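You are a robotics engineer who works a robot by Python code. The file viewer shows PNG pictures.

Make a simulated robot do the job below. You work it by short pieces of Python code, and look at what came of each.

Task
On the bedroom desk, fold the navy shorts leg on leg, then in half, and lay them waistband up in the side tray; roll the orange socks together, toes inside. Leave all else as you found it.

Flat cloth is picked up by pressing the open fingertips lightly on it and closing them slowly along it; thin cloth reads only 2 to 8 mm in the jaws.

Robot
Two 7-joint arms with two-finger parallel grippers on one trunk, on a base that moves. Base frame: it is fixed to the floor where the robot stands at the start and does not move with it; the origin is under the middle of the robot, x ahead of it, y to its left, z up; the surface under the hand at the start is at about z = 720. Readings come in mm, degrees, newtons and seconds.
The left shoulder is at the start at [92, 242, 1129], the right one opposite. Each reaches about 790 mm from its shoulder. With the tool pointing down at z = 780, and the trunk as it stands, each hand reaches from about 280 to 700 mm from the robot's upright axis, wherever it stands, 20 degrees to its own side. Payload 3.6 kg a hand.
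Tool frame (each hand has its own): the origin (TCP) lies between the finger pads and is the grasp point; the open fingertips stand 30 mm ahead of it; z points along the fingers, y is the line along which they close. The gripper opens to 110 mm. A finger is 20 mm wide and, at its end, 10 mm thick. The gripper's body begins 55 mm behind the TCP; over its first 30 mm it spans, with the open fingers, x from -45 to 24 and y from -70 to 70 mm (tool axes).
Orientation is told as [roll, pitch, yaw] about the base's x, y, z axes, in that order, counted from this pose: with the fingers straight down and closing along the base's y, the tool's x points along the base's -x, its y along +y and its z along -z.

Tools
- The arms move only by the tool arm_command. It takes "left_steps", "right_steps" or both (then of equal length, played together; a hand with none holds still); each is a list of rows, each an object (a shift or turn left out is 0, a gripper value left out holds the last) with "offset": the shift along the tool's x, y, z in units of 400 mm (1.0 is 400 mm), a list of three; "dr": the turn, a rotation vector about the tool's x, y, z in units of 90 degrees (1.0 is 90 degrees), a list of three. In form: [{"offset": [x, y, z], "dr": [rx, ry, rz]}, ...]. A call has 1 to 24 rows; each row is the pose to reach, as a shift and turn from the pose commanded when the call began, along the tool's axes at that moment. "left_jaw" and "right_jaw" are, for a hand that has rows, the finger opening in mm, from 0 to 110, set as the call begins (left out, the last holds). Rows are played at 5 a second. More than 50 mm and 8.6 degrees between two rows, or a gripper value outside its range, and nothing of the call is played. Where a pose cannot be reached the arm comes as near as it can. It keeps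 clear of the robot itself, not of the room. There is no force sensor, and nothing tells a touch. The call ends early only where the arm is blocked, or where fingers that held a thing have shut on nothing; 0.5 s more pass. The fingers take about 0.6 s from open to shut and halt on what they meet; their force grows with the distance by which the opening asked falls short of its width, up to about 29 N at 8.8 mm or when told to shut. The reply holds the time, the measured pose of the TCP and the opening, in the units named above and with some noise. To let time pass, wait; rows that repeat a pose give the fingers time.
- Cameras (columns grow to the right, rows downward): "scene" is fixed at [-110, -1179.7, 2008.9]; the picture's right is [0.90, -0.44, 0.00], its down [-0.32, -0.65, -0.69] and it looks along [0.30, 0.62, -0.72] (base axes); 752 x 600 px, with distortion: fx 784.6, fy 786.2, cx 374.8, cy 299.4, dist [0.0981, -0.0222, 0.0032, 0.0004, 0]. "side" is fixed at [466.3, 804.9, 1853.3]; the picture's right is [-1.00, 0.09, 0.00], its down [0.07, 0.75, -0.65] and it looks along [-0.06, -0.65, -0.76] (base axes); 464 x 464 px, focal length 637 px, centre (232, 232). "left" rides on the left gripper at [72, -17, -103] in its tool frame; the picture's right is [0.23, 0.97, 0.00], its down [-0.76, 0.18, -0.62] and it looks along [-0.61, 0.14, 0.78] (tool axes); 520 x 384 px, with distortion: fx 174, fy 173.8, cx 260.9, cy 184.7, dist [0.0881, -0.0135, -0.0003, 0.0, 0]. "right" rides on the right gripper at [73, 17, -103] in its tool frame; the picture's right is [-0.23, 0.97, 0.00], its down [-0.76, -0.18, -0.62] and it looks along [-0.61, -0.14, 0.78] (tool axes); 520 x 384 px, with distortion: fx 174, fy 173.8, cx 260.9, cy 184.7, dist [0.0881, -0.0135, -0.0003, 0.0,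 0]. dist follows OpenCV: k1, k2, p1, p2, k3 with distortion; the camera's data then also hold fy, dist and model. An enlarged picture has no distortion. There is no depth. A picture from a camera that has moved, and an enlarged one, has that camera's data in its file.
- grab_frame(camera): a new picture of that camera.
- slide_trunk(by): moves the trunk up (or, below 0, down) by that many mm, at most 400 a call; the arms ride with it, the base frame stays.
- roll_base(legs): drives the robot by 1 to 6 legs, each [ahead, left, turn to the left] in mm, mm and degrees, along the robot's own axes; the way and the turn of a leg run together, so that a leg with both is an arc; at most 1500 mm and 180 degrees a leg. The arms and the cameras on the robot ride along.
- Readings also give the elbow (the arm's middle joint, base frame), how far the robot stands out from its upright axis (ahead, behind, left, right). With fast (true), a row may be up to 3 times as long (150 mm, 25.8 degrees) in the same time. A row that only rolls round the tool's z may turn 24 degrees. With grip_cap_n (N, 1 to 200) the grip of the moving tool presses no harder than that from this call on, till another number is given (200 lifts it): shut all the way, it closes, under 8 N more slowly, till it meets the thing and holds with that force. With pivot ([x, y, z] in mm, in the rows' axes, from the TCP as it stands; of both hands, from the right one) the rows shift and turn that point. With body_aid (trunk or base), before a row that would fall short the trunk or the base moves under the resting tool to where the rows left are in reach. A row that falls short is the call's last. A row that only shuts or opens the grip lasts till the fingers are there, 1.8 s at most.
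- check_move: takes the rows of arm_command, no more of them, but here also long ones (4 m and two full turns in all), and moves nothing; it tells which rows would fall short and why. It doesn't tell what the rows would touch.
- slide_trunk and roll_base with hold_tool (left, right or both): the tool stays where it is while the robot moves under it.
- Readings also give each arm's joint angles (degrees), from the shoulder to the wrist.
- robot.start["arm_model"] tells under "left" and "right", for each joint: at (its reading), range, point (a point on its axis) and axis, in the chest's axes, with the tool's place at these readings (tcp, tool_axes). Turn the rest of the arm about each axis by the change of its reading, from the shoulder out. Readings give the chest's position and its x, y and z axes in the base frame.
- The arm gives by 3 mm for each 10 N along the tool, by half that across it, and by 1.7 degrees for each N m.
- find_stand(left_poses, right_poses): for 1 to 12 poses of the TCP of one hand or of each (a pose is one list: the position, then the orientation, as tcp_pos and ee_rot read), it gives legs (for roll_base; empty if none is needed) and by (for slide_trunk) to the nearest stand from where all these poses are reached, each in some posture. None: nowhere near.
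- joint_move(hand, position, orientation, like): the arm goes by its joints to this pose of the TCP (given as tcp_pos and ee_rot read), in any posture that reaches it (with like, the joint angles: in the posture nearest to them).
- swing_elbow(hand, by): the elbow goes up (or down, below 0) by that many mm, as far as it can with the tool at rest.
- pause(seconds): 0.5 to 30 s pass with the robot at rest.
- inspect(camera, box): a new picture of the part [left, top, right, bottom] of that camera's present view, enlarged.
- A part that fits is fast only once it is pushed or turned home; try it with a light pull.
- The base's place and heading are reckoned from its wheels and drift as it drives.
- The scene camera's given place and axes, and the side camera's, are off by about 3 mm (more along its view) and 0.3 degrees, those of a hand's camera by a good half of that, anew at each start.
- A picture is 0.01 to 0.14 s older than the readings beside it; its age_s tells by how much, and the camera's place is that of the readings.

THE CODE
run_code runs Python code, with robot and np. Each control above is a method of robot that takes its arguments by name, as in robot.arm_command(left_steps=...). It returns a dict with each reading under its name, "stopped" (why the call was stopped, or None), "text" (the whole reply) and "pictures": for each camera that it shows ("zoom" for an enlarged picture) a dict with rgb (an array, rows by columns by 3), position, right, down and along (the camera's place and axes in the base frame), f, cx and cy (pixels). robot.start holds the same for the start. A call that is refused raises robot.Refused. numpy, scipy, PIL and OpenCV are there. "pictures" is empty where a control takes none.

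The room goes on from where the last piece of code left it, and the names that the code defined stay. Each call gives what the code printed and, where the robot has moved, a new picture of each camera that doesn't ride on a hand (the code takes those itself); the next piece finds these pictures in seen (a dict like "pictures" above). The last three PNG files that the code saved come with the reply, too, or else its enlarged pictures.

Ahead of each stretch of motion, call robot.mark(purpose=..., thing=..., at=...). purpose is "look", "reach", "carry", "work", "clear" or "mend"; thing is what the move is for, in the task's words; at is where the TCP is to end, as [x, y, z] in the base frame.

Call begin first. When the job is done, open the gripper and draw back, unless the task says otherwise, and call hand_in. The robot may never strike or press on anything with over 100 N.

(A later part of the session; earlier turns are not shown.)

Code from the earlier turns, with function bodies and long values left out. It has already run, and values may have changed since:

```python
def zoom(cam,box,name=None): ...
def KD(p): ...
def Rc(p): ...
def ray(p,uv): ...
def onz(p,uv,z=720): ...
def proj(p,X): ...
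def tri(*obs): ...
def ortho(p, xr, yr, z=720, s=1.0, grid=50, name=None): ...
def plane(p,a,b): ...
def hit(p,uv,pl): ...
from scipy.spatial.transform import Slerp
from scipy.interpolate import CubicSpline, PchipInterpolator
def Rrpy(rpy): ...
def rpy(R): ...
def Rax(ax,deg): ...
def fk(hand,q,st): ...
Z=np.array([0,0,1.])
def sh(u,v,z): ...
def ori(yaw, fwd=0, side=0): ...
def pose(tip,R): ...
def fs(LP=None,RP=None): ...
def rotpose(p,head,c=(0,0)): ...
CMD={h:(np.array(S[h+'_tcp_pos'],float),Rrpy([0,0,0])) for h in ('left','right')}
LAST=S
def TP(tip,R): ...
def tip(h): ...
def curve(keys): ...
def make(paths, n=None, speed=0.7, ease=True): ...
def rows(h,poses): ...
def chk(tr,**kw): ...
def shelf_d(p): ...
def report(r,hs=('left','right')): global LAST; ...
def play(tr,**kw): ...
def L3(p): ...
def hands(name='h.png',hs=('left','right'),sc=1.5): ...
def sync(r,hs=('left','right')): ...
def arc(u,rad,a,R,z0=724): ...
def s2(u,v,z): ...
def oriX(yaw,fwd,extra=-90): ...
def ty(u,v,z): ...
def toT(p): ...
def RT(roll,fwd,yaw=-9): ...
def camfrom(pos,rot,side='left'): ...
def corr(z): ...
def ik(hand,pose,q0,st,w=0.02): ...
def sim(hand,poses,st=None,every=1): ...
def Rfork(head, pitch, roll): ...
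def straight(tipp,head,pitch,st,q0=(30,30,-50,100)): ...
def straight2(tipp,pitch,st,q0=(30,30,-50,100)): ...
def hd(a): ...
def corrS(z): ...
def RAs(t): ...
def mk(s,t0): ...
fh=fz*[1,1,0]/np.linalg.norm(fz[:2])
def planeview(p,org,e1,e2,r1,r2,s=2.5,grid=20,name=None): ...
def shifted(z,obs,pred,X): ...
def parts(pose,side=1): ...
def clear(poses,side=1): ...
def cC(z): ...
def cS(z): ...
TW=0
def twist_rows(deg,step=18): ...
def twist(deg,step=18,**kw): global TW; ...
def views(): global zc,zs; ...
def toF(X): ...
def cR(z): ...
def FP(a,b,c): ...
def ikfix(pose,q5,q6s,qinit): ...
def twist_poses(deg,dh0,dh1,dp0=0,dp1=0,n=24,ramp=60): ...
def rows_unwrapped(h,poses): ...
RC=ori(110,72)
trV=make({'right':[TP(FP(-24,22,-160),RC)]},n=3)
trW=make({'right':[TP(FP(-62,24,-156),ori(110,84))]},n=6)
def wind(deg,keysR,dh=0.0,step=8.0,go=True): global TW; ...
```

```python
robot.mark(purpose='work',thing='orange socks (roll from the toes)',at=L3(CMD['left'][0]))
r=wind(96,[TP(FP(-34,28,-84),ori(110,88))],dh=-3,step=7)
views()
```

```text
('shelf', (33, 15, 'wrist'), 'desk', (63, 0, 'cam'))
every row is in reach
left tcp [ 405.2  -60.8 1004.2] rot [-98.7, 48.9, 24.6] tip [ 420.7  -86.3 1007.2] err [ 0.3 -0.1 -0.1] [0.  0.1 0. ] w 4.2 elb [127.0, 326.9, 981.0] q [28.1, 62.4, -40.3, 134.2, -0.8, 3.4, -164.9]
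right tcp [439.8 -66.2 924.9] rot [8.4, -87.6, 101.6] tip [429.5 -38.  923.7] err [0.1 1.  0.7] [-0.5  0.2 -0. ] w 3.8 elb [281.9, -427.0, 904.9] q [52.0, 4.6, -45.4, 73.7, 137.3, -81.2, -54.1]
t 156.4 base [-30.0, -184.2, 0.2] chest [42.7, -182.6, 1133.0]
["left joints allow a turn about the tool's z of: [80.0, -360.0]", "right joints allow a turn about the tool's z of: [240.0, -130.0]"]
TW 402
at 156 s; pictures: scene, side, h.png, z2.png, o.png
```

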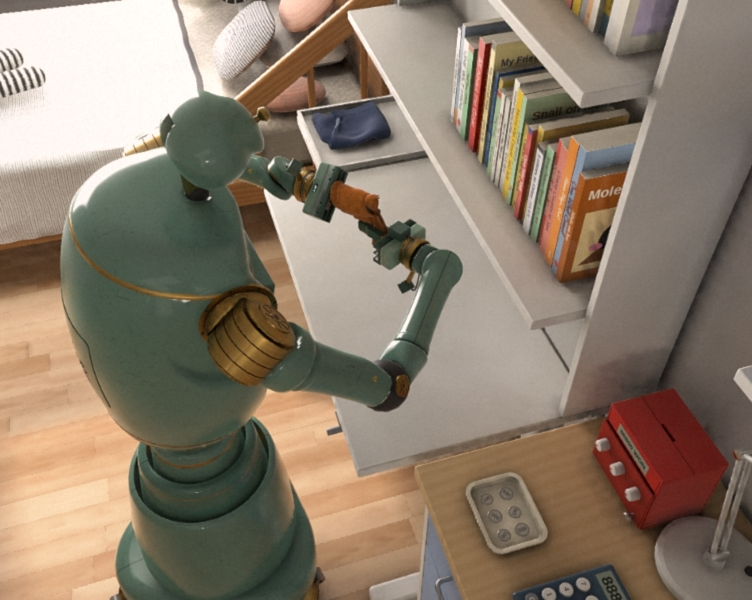

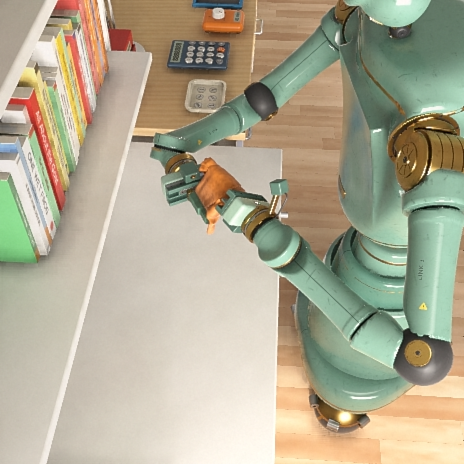

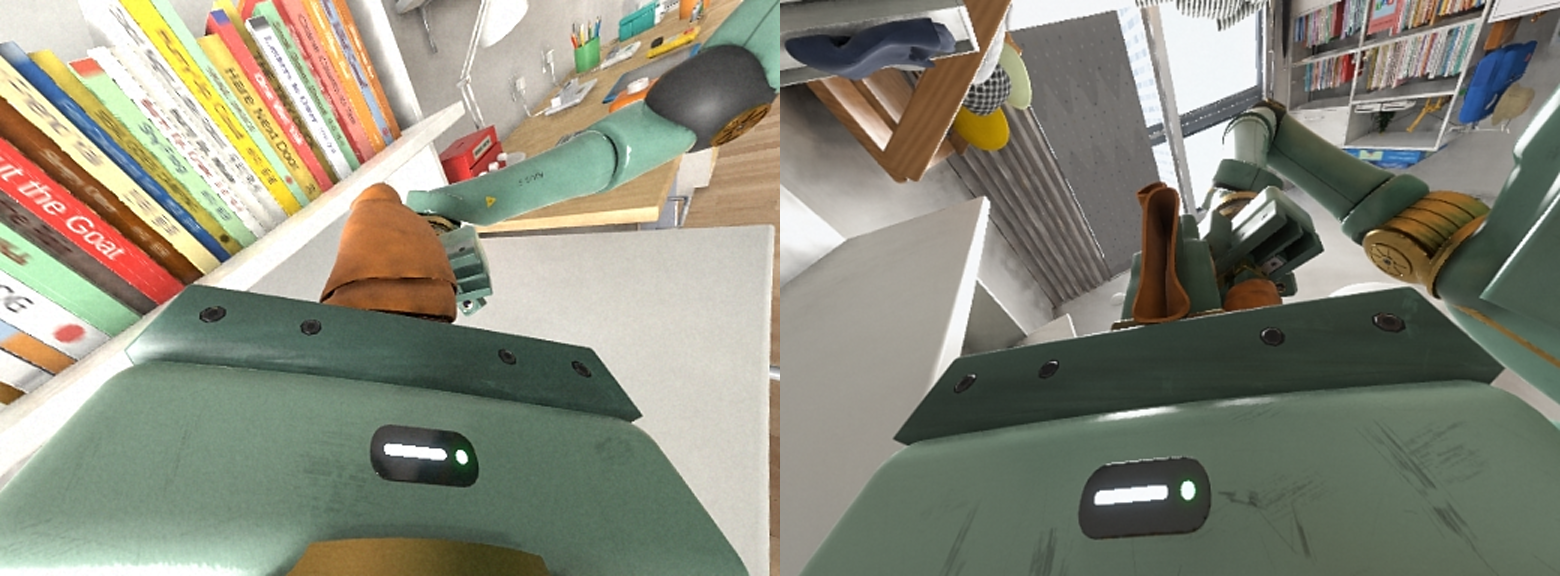

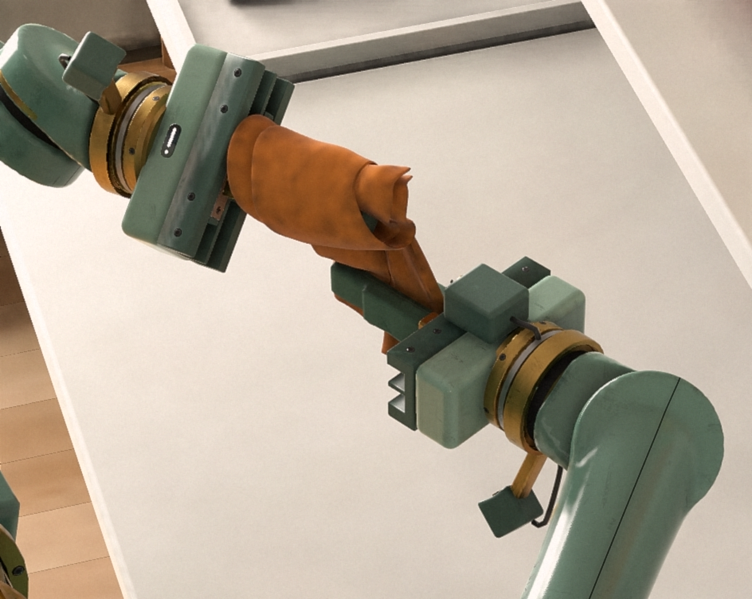

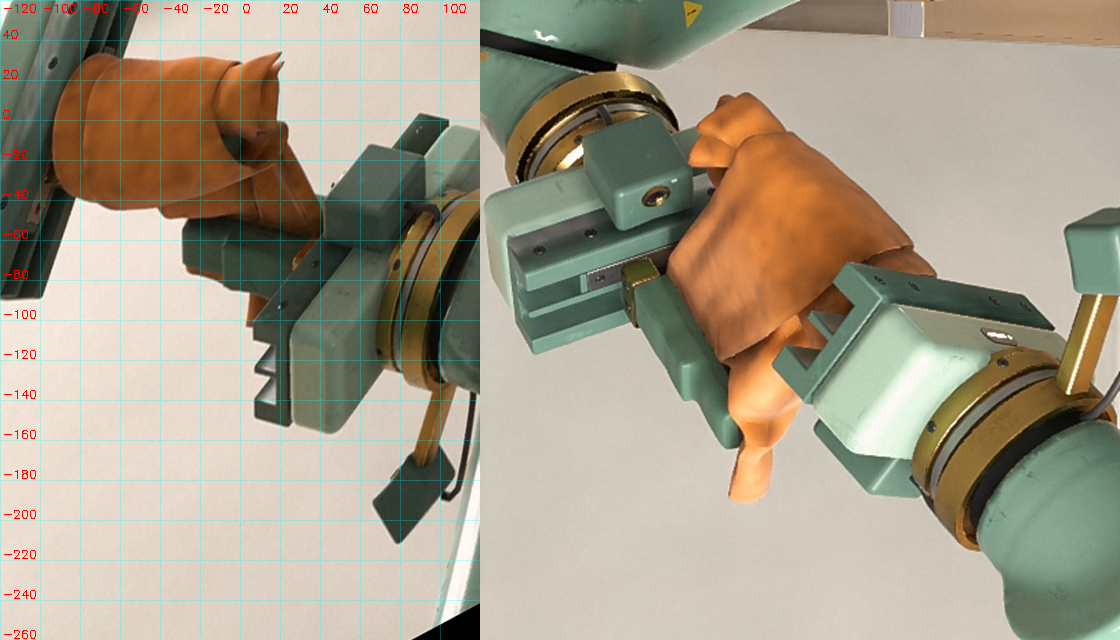

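```python
for deg,dh in ((105,5),(115,6),(100,3),(120,8)):
    print(deg,dh); wind(deg,[TP(FP(-28,33,-44),ori(112,88))],dh=dh,step=7,go=False)
```

```text
105 5
('shelf', (-1, 16, 'wrist'), 'desk', (101, 0, 'cam'))
every row is in reach
115 6
('shelf', (-1, 18, 'wrist'), 'desk', (101, 0, 'cam'))
every row is in reach
100 3
('shelf', (-1, 16, 'wrist'), 'desk', (101, 0, 'cam'))
every row is in reach
120 8
('shelf', (-1, 19, 'wrist'), 'desk', (101, 0, 'cam'))
every row is in reach
at 156 s; pictures: scene, side
```

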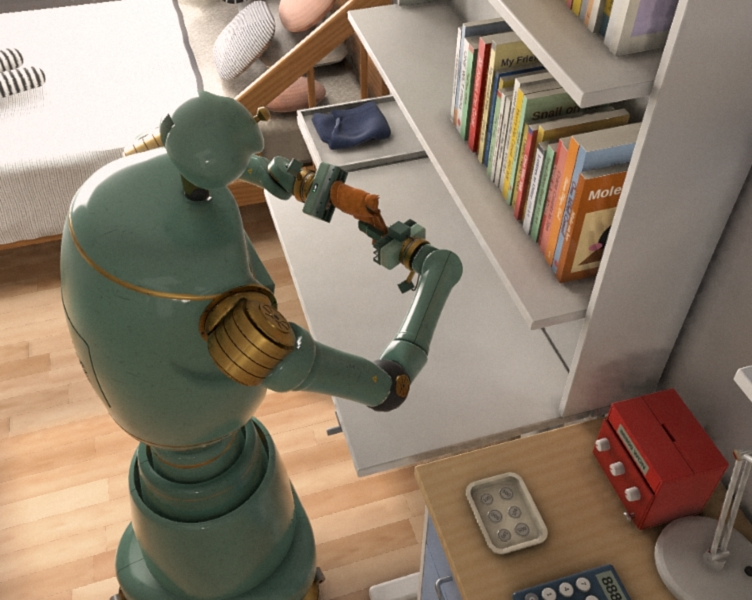

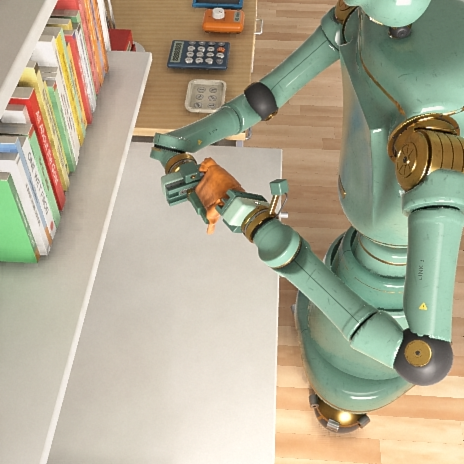

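```python
def wind2(deg,keysR,dh,shift,step=7.0,go=True):
    global TW
    n=int(np.ceil(deg/step*1.12)); x=np.arange(1,n+1)/n; s=0.75*x+0.25*(3*x**2-2*x**3)
    p0,Rs=CMD['left']; t0=p0+30*Rs[:,2]
    L=[TP(t0+shift*k,Rax(Z,dh*k)@Rs@Rax([0,0,1],deg*k)) for k in s]
    pos,rots,d=curve([CMD['right']]+keysR); t=np.linspace(0,1,len(pos))
    pp=PchipInterpolator(t,pos)(s) if len(t)>2 else pos[0]+s[:,None]*(pos[1]-pos[0])
    Rr=list(zip(pp,Slerp(t,rots)(np.clip(s,0,1)).as_matrix()))
    tr={'left':L,'right':Rr}; cl=clear(Rr); print(cl); c=chk(tr)
    ok='every row is in reach' in c['text'] and cl[1][0]>=22
    if go and ok:
        r=play(tr); TW+=deg; print('TW',TW); return r
    return ok
kR=[TP(FP(-44,34,-42),ori(106,90))]
choice=None
for deg,dh in ((108,6),(108,9),(100,4),(92,4)):
    print(deg,dh)
    if wind2(deg,kR,dh,-15*fh,go=False): choice=(deg,dh); break
if choice:
    robot.mark(purpose='work',thing='orange socks (roll from the toes)',at=L3(CMD['left'][0]-15*fh))
    r=wind2(choice[0],kR,choice[1],-15*fh)
    views()
```

```text
108 6
('shelf', (29, 13, 'wrist'), 'desk', (101, 0, 'cam'))
every row is in reach
('shelf', (29, 13, 'wrist'), 'desk', (101, 0, 'cam'))
every row is in reach
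left tcp [ 394.  -51. 1004.] rot [-101.1, -58.5, 46.6] tip [ 412.   -74.8 1007. ] err [ 0.1 -1.  -0.3] [ 0.1 -0.1 -0. ] w 4.2 elb [196.9, 341.0, 1122.0] q [106.4, 68.0, -132.8, 138.9, -67.9, -45.3, -172.8]
right tcp [437.4 -54.5 965.7] rot [13.0, -89.5, 93.3] tip [429.  -25.7 965.4] err [0.4 1.7 0.5] [-0.5 -0.   0.3] w 3.8 elb [282.1, -428.1, 905.8] q [52.0, 4.7, -44.6, 81.1, 132.0, -73.3, -49.7]
t 160.5 base [-30.0, -184.2, 0.2] chest [42.4, -182.4, 1134.1]
["left joints allow a turn about the tool's z of: [0.0, -350.0]", "right joints allow a turn about the tool's z of: [240.0, -130.0]"]
TW 510
at 161 s; pictures: scene, side, h.png, z2.png, o.png
```

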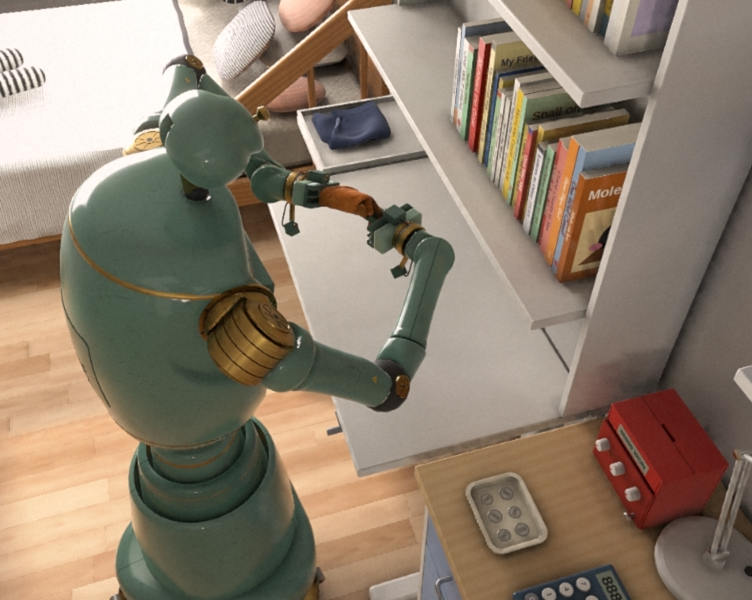

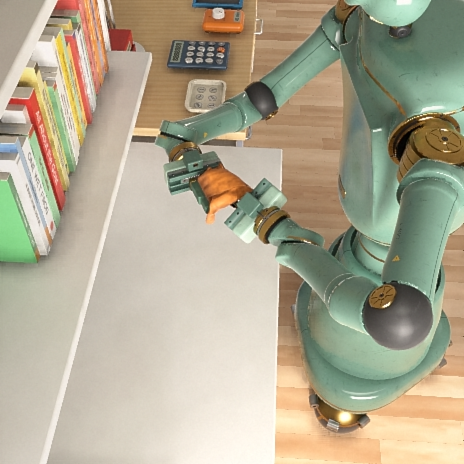

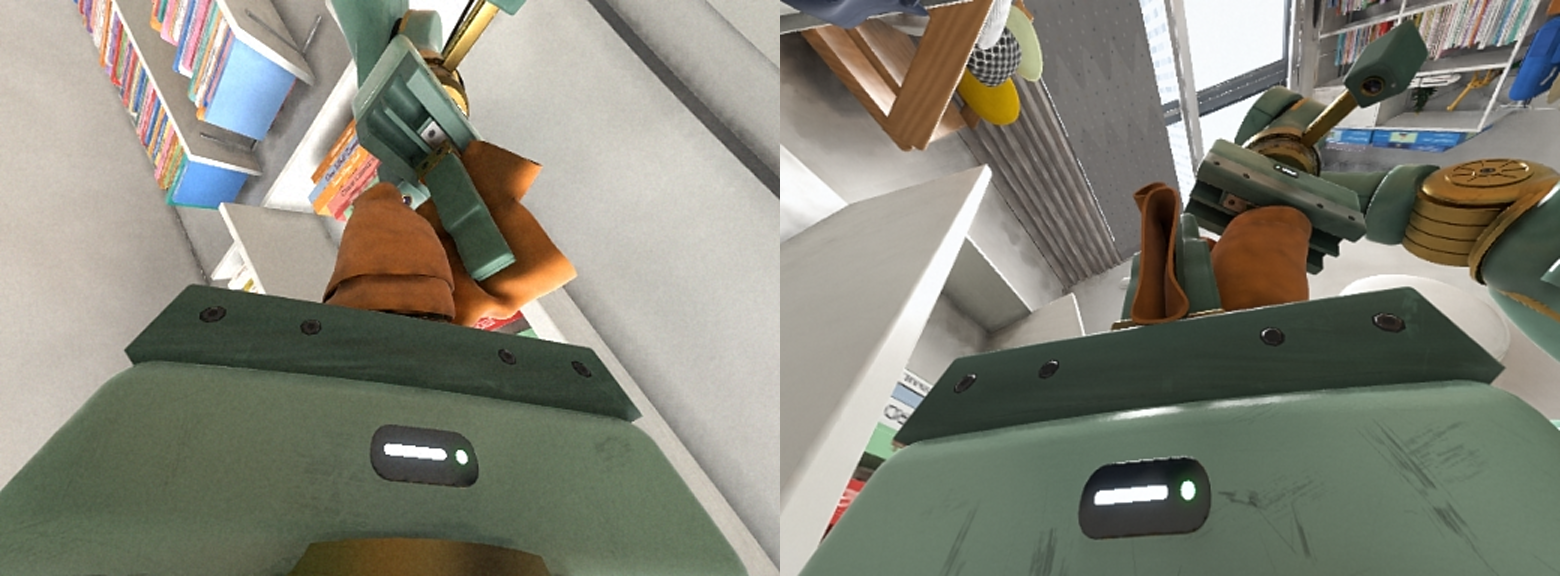

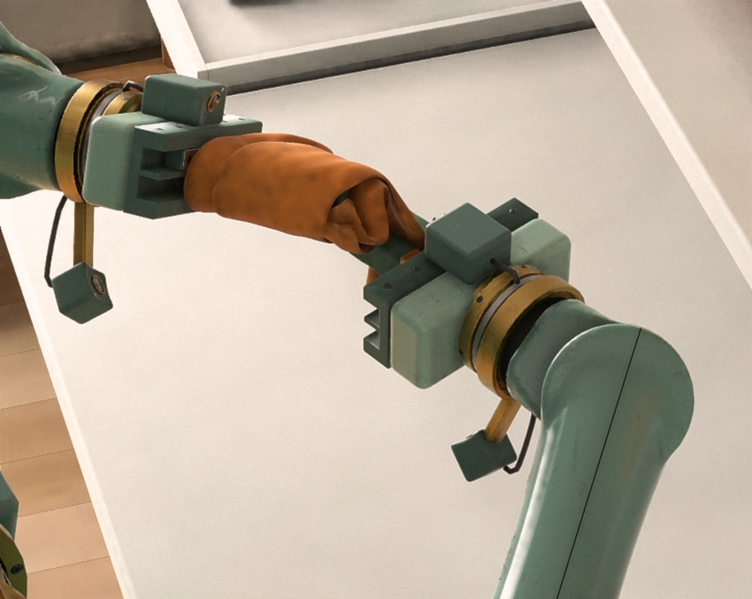

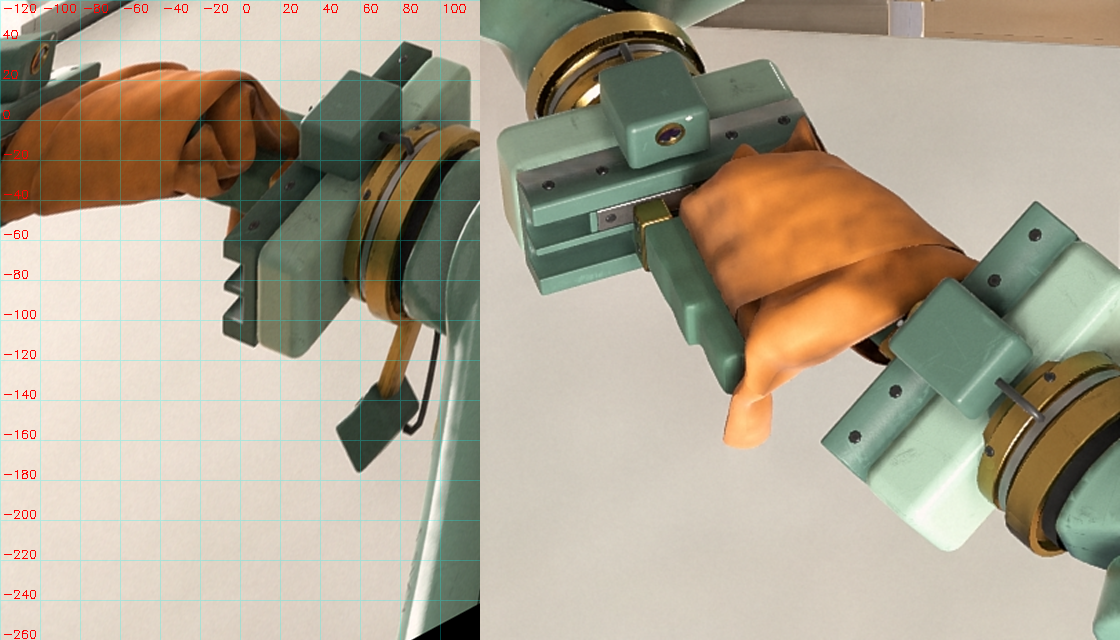

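```python
sync(LAST)
RG=ori(127,28)
tr1=make({'right':[TP(FP(-40,36,-94),ori(105,88))]},n=4); tr1['right']=[CMD['right']]+tr1['right']
gG=FP(-50,4,-22); preG=gG-78*RG[:,2]
keys2=[TP(FP(15,-25,-98),ori(99,78)),TP(FP(55,-42,-25),ori(100,56)),TP(FP(35,-18,48),ori(115,36)),TP(preG,RG)]
print(clear(tr1['right'])); c=chk({'right':tr1['right']+keys2+[TP(gG,RG)]})
sv=CMD['right']; CMD['right']=tr1['right'][-1]; tr2=make({'right':keys2},n=16); CMD['right']=sv
cl=clear(tr2['right']+[TP(gG,RG)]); print(cl)
if 'every row is in reach' in c['text'] and cl[1][0]>=20:
    robot.mark(purpose='clear',thing='orange socks (cuffs)',at=L3(tr1['right'][-1][0]))
    r=play(tr1,right_jaw=17)
    robot.mark(purpose='reach',thing='orange socks (roll)',at=L3(TP(gG,RG)[0]))
    r=play(tr2,right_jaw=92)
    views()
```

```text
('shelf', (28, 0, 'wrist'), 'desk', (89, 4, 'cam'))
every row is in reach
('shelf', (52, 5, 'wrist'), 'desk', (94, 0, 'cam'))
right tcp [440.1 -59.7 913.6] rot [4.0, -88.3, 100.7] tip [432.5 -30.7 912.7] err [-0.3 -1.2 -0.6] [ 0.3  0.2 -0.3] w 17.0 elb [265.9, -426.1, 891.0] q [47.9, 4.3, -44.0, 76.4, 131.2, -74.8, -56.0]
t 162.5 base [-30.0, -184.2, 0.2] chest [42.6, -182.5, 1134.1]
["right joints allow a turn about the tool's z of: [250.0, -130.0]"]
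right tcp [ 431.6  -81.5 1079.5] rot [0.3, -28.3, 126.6] tip [ 423.   -70.2 1053.1] err [ 0.5 -1.8 -1.1] [ 0.1  0.4 -0.3] w 92.2 elb [374.8, -401.0, 1147.0] q [102.5, 1.0, -68.5, 73.6, 145.6, -114.6, -11.7]
t 166.2 base [-30.0, -184.2, 0.2] chest [42.7, -182.4, 1134.1]
["right joints allow a turn about the tool's z of: [200.0, -190.0]"]
at 166 s; pictures: scene, side, h.png, z2.png, o.png
```

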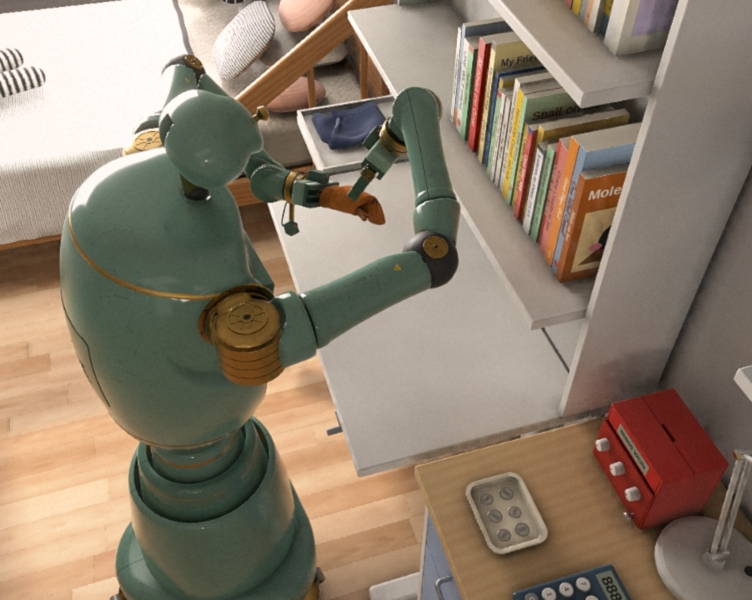

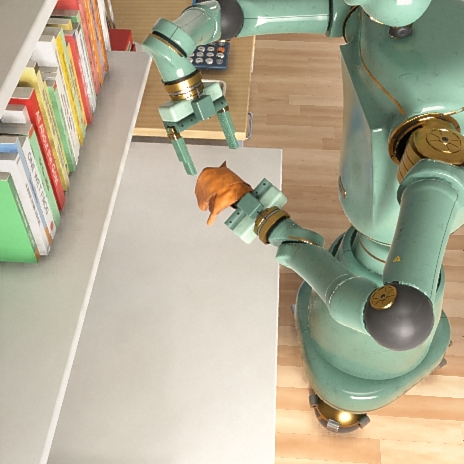

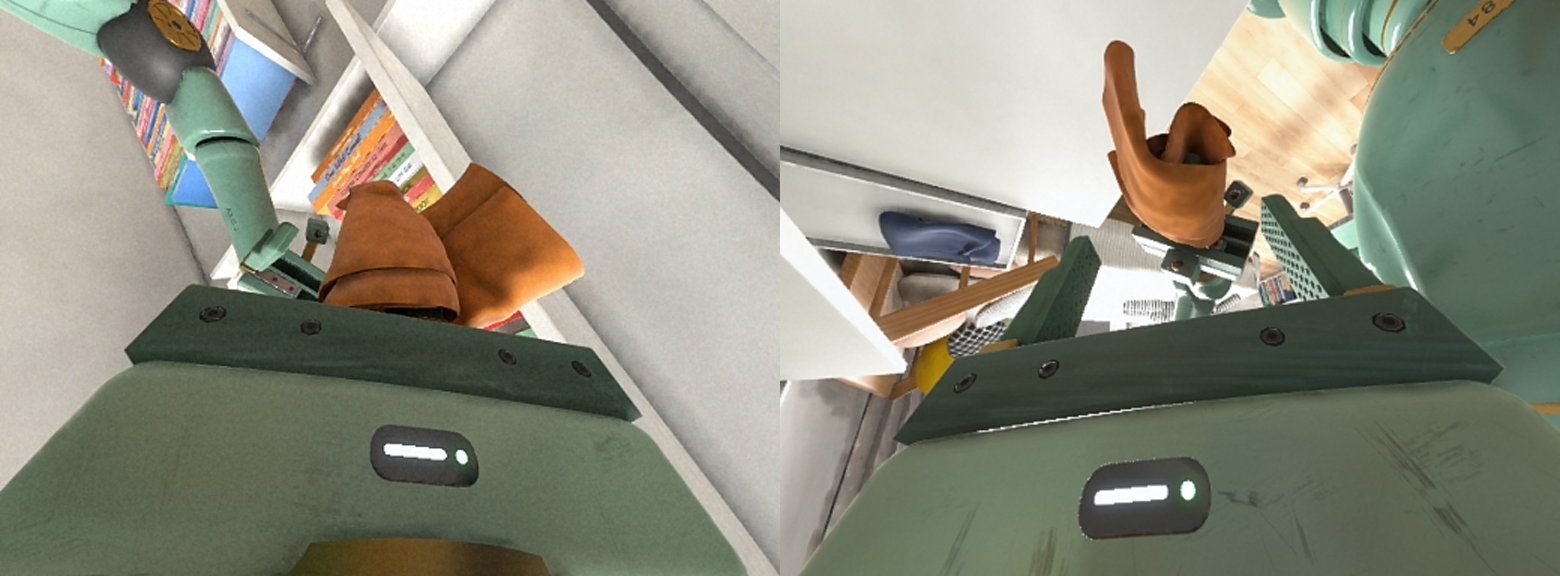

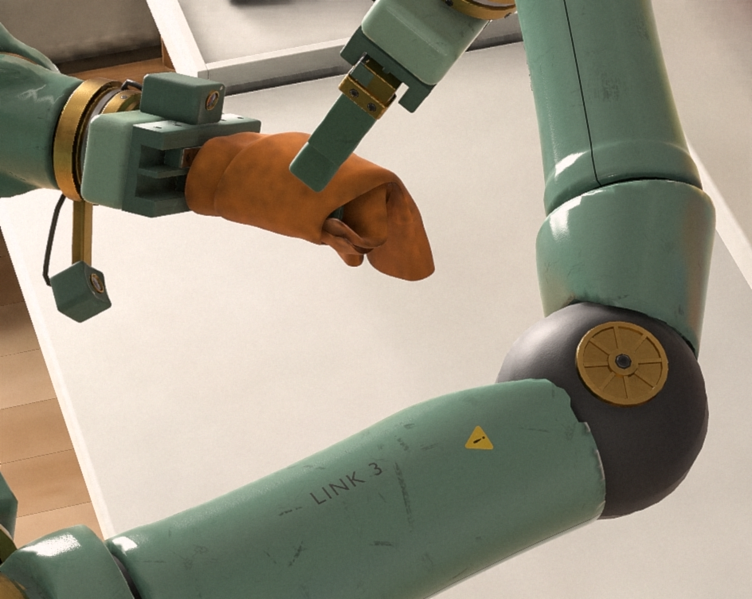

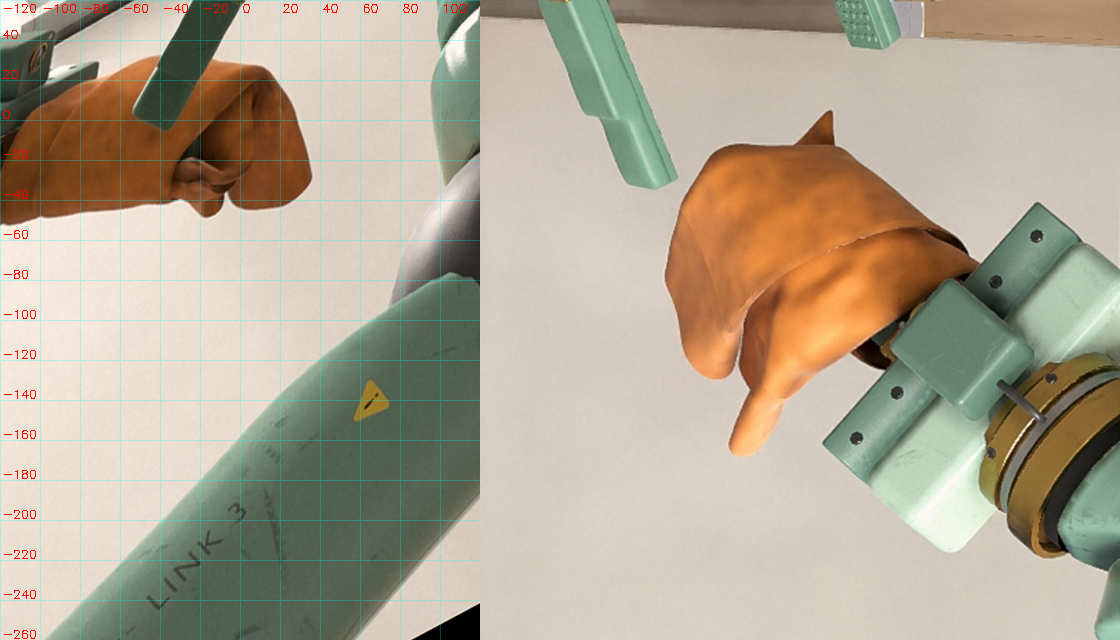

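```python
print({k:(v if k!='pictures' and k!='text' else '..') for k,v in LAST.items()})
print(CMD)
views()
```

```text
{'stopped': None, 'text': '..', 'clock': 166.2, 'left_tcp_pos': [393.8, -50.6, 1004.2], 'left_ee_rot': [-100.9, -58.3, 46.4], 'left_gripper_width': 4.2, 'left_joint angles': [106.3, 68.2, -132.7, 139.0, -68.0, -45.0, -172.6], 'left_elbow': [196.1, 341.9, 1122.1], 'right_tcp_pos': [431.6, -81.5, 1079.5], 'right_ee_rot': [0.3, -28.3, 126.6], 'right_gripper_width': 92.2, 'right_joint angles': [102.5, 1.0, -68.5, 73.6, 145.6, -114.6, -11.7], 'right_elbow': [374.8, -401.0, 1147.0], "right joints allow a turn about the tool's z of": [200.0, -190.0], 'trunk travel left (down, up)': [-246.0, 517.0], 'robot x, y, heading': [-30.0, -184.2, 0.2], 'stands out': [570.0, 300.0, 600.0, 300.0], 'chest position': [42.7, -182.4, 1134.1], 'chest axes': [[0.9799, 0.0046, -0.1994], [-0.0048, 1.0, -0.0002], [0.1994, 0.0011, 0.9799]], 'pictures': '..'}
{'left': (array([ 394.,  -51., 1004.]), array([[-0.35900224,  0.71476052,  0.60019563],
       [-0.37963422,  0.47563799, -0.79350259],
       [-0.85264016, -0.51272401,  0.10059245]])), 'right': (array([ 431.07881257,  -79.71338209, 1080.5572472 ]), array([[ 5.31371126e-01, -7.98635510e-01, -2.82535039e-01],
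       [-7.05153301e-01, -6.01815023e-01,  3.74936661e-01],
       [-4.69471563e-01, -2.77555756e-17, -8.82947593e-01]]))}
at 166 s; pictures: h.png, z2.png, o.png
```

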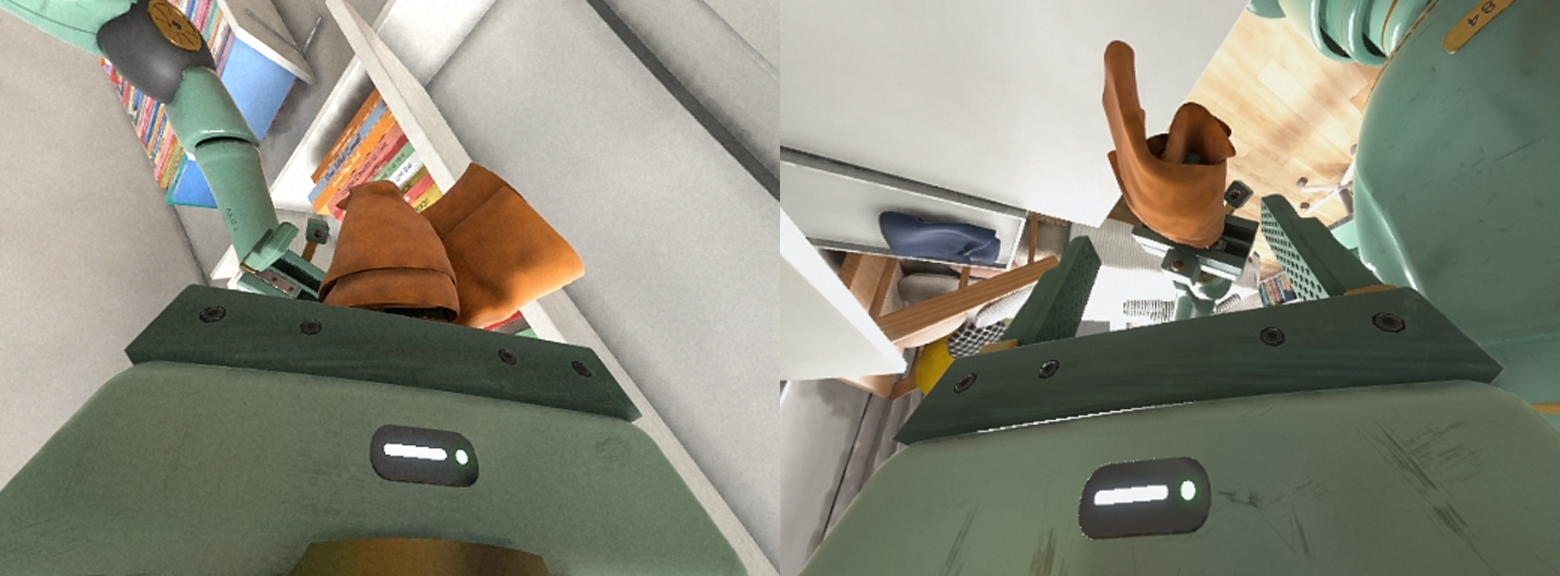

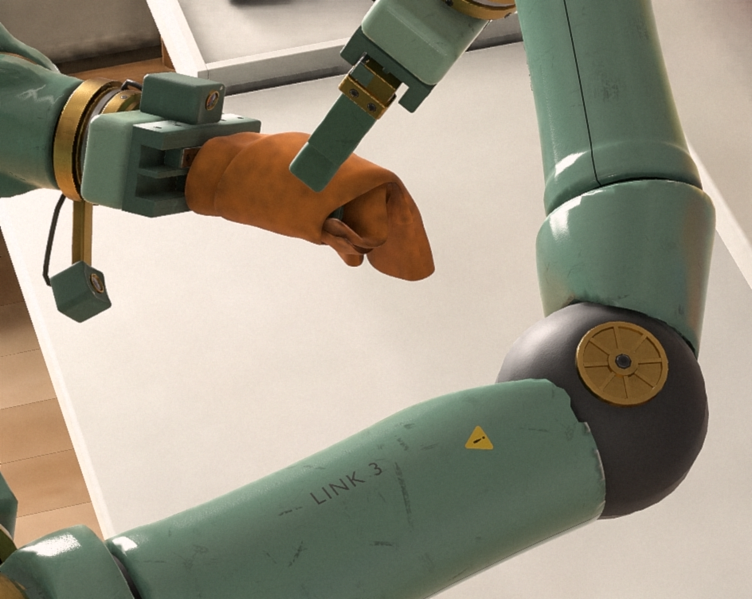

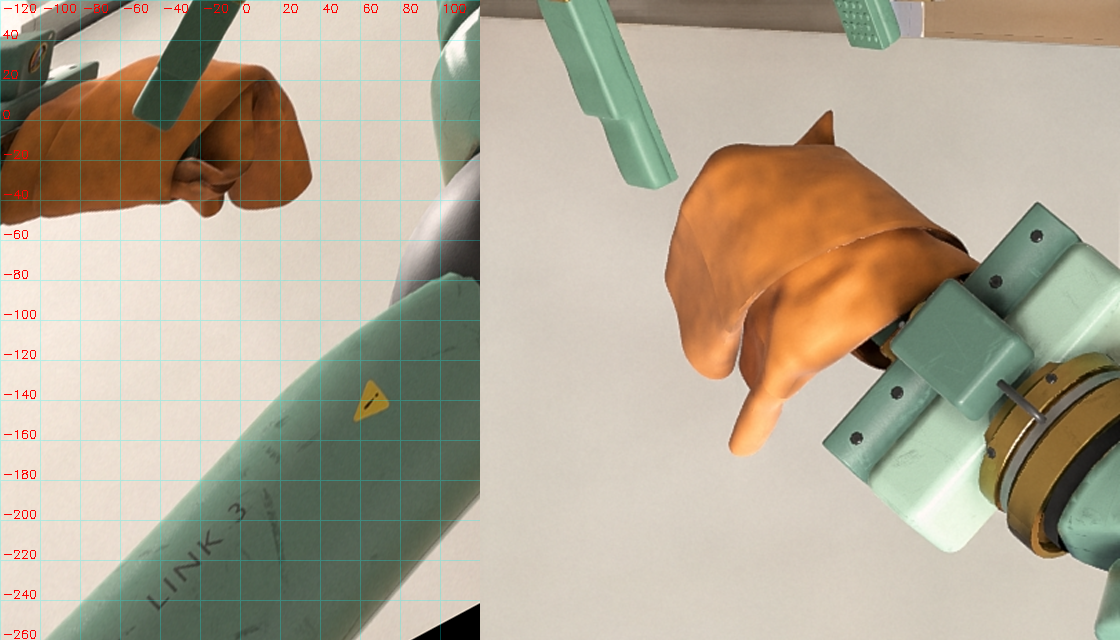

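```python
zr=zoom('right',[170,10,370,210],'zr.png')
sync(LAST,('right',))
print(gG, toF(gG), toF(tip('left')), toF(tip('right')))
tr=make({'right':[TP(gG,RG)]},n=5); chk(tr); print(clear(tr['right']))
pL,RL=CMD['left']
for d in (33,70,110):
    print(d); chk(make({'left':[(pL-d*RL[:,2],RL)]},n=4))
print(RL[:,2])
```

```text
[400.56502831 -39.2202227  985.19890717] [-50.  10. -22.] [-14.  -1.  -0.] [-12.  11.  46.]
every row is in reach
('shelf', (101, 4, 'cam'), 'desk', (329, 4, 'b-'))
33
every row is in reach
70
every row is in reach
110
every row is in reach
[ 0.60019563 -0.79350259  0.10059245]
at 166 s; pictures: scene, side, zr.png
```

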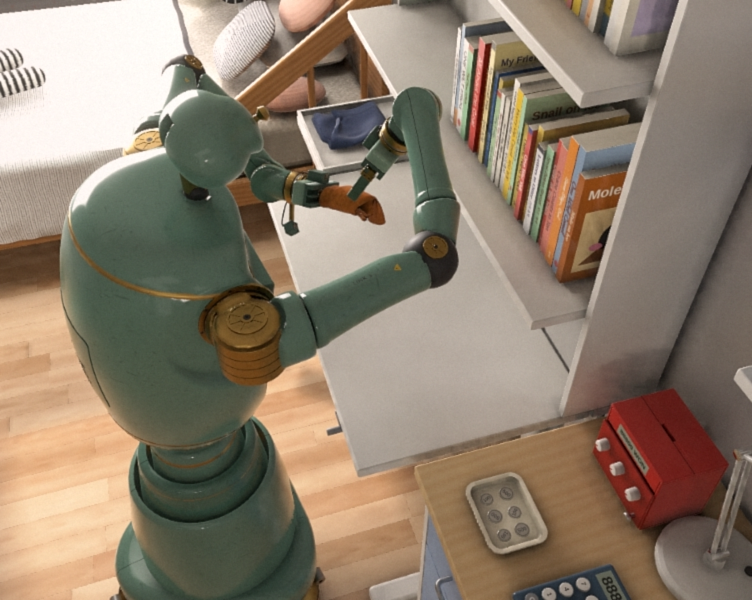

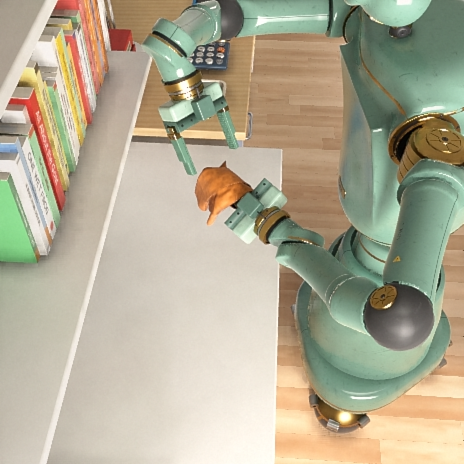

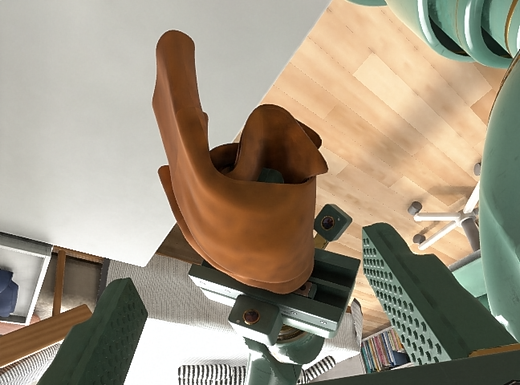

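```python
robot.mark(purpose='reach',thing='orange socks (roll)',at=[float(v) for v in TP(gG,RG)[0].round()])
r=play(tr)
views(); zr=zoom('right',[150,10,370,230],'zr.png')
```

```text
right tcp [ 409.4  -49.9 1012.6] rot [-0.3, -28.0, 127.3] tip [401.  -38.6 986.1] err [0.4 0.6 0.9] [ 0.2 -0.2  0.2] w 92.2 elb [371.9, -384.9, 1101.0] q [94.3, -1.9, -70.8, 77.9, 133.6, -107.2, -13.2]
t 167.4 base [-30.0, -184.2, 0.2] chest [42.7, -182.4, 1134.0]
["right joints allow a turn about the tool's z of: [210.0, -190.0]"]
at 167 s; pictures: scene, side, z2.png, o.png, zr.png
```

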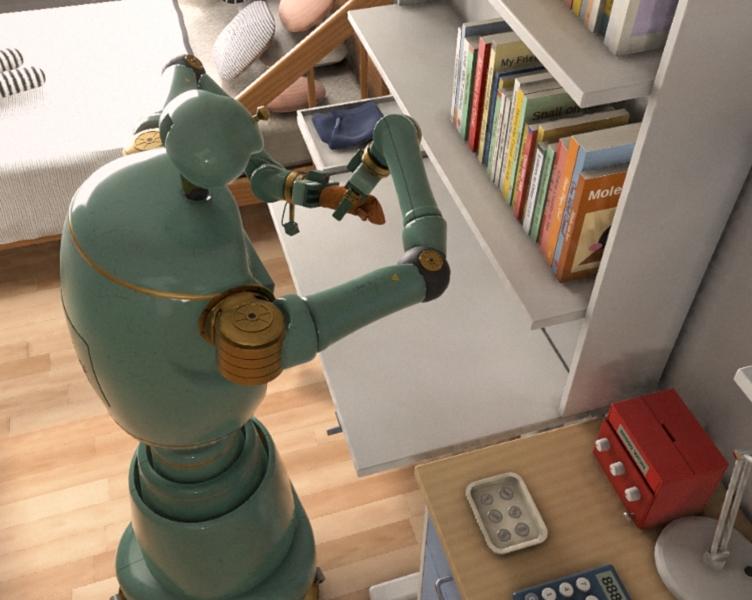

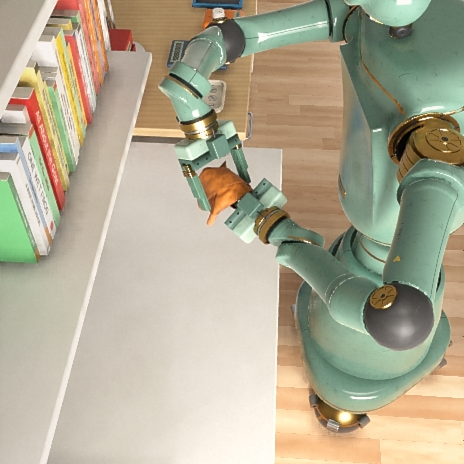

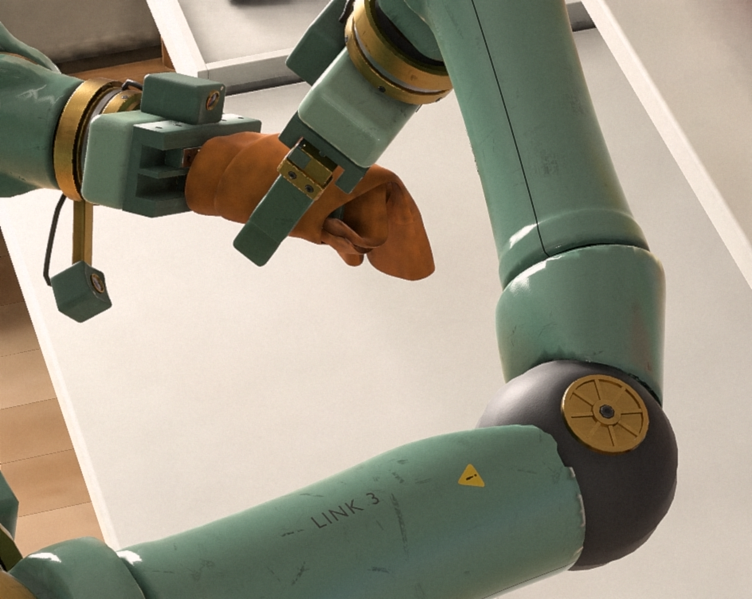

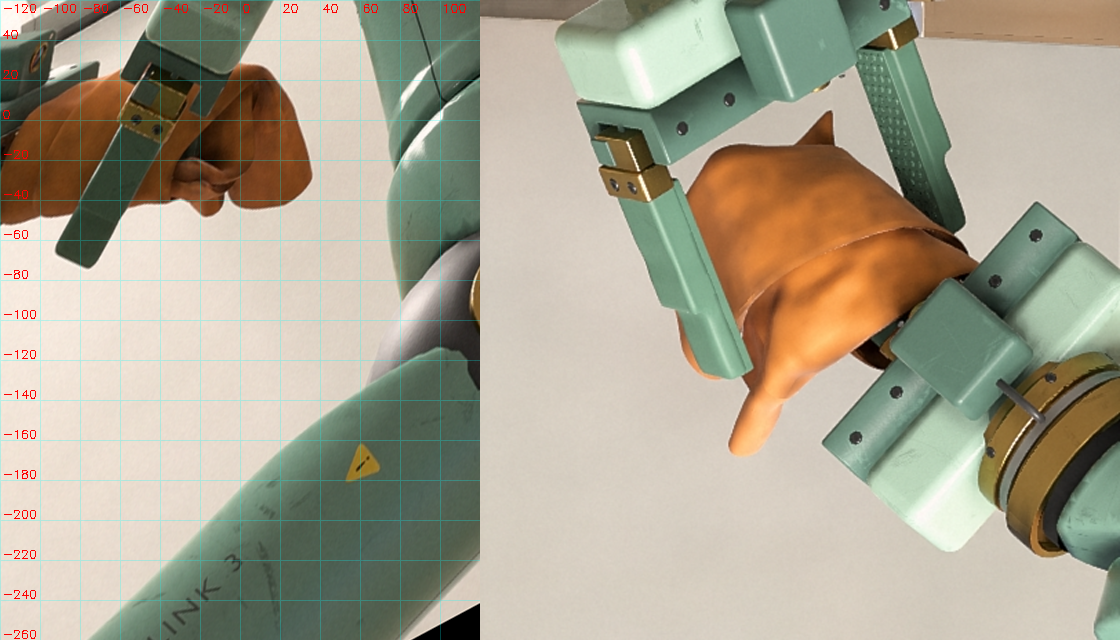

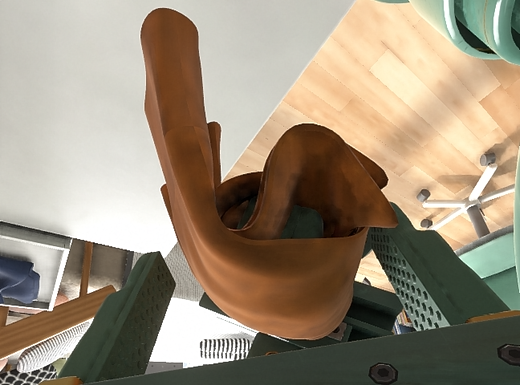

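```python
robot.mark(purpose='work',thing='orange socks (roll)',at=[float(v) for v in CMD['right'][0].round()])
r=play({'right':[CMD['right']]*3},right_jaw=50,grip_cap_n=8)
views(); zr=zoom('right',[150,10,370,230],'zr.png')
```

```text
right tcp [ 407.7  -50.7 1012.3] rot [0.0, -28.2, 127.4] tip [399.1 -39.4 985.9] err [-1.3 -0.2  0.6] [0.2 0.1 0.4] w 57.0 elb [372.0, -385.9, 1100.9] q [94.2, -1.7, -70.8, 78.3, 133.9, -107.2, -13.1]
t 171.0 base [-30.0, -184.2, 0.2] chest [42.7, -182.4, 1134.1]
["right joints allow a turn about the tool's z of: [210.0, -190.0]"]
at 172 s; pictures: scene, side, z2.png, o.png, zr.png
```

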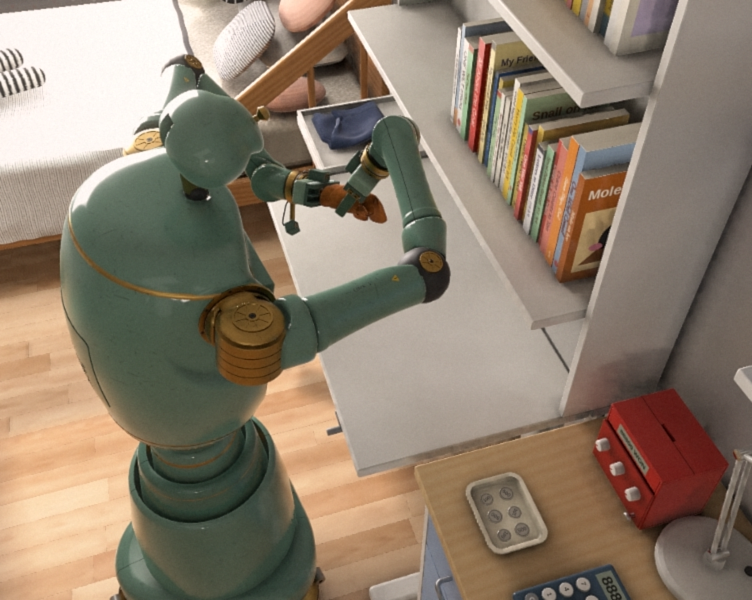

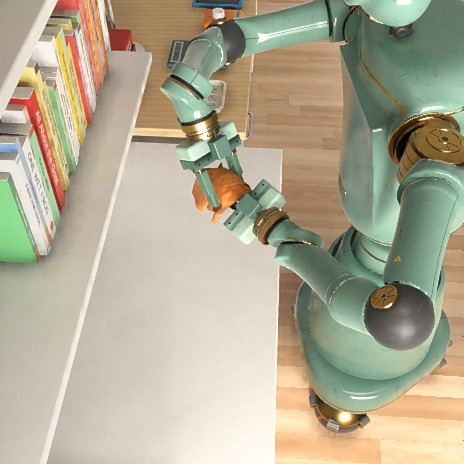

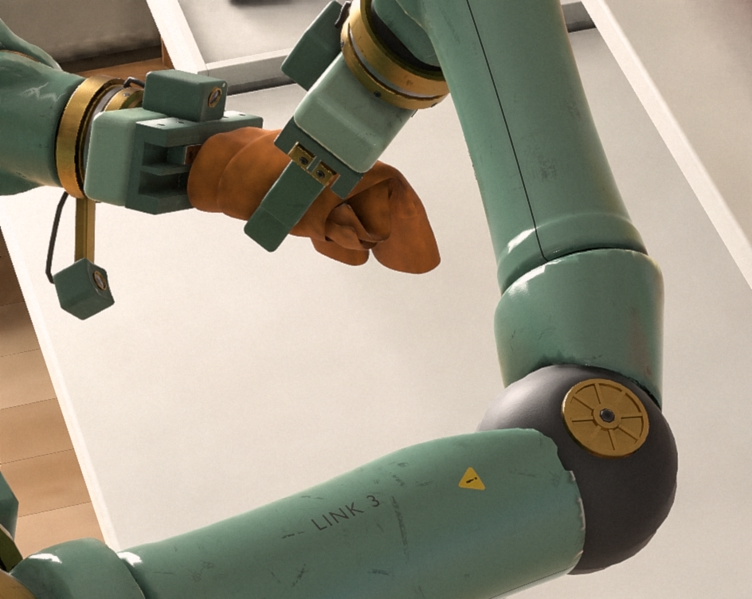

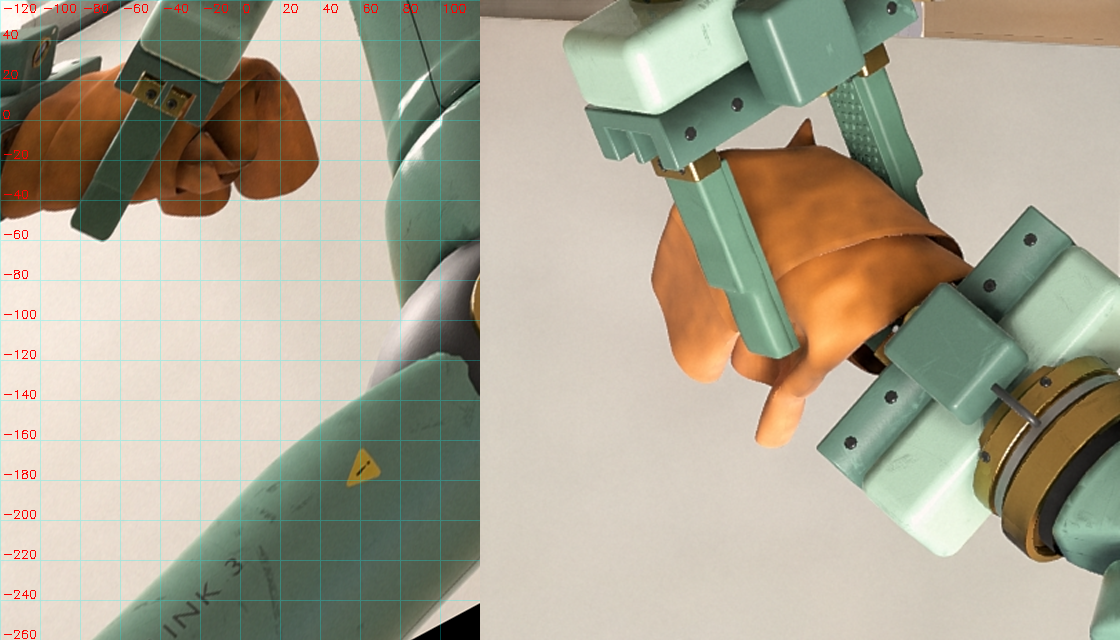

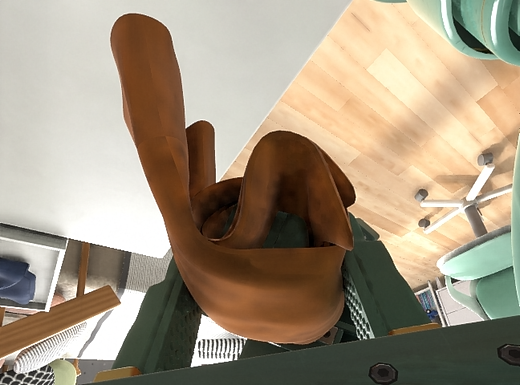

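```python
r=robot.grab_frame(camera='left'); print(r['text'][:1500])
zl=zoom('left',[180,90,400,250],'zl.png')
zs=zoom('side',[175,145,265,240],'zs.png')
```

```text
taken
at 172 s; pictures: zl.png, zs.png
```

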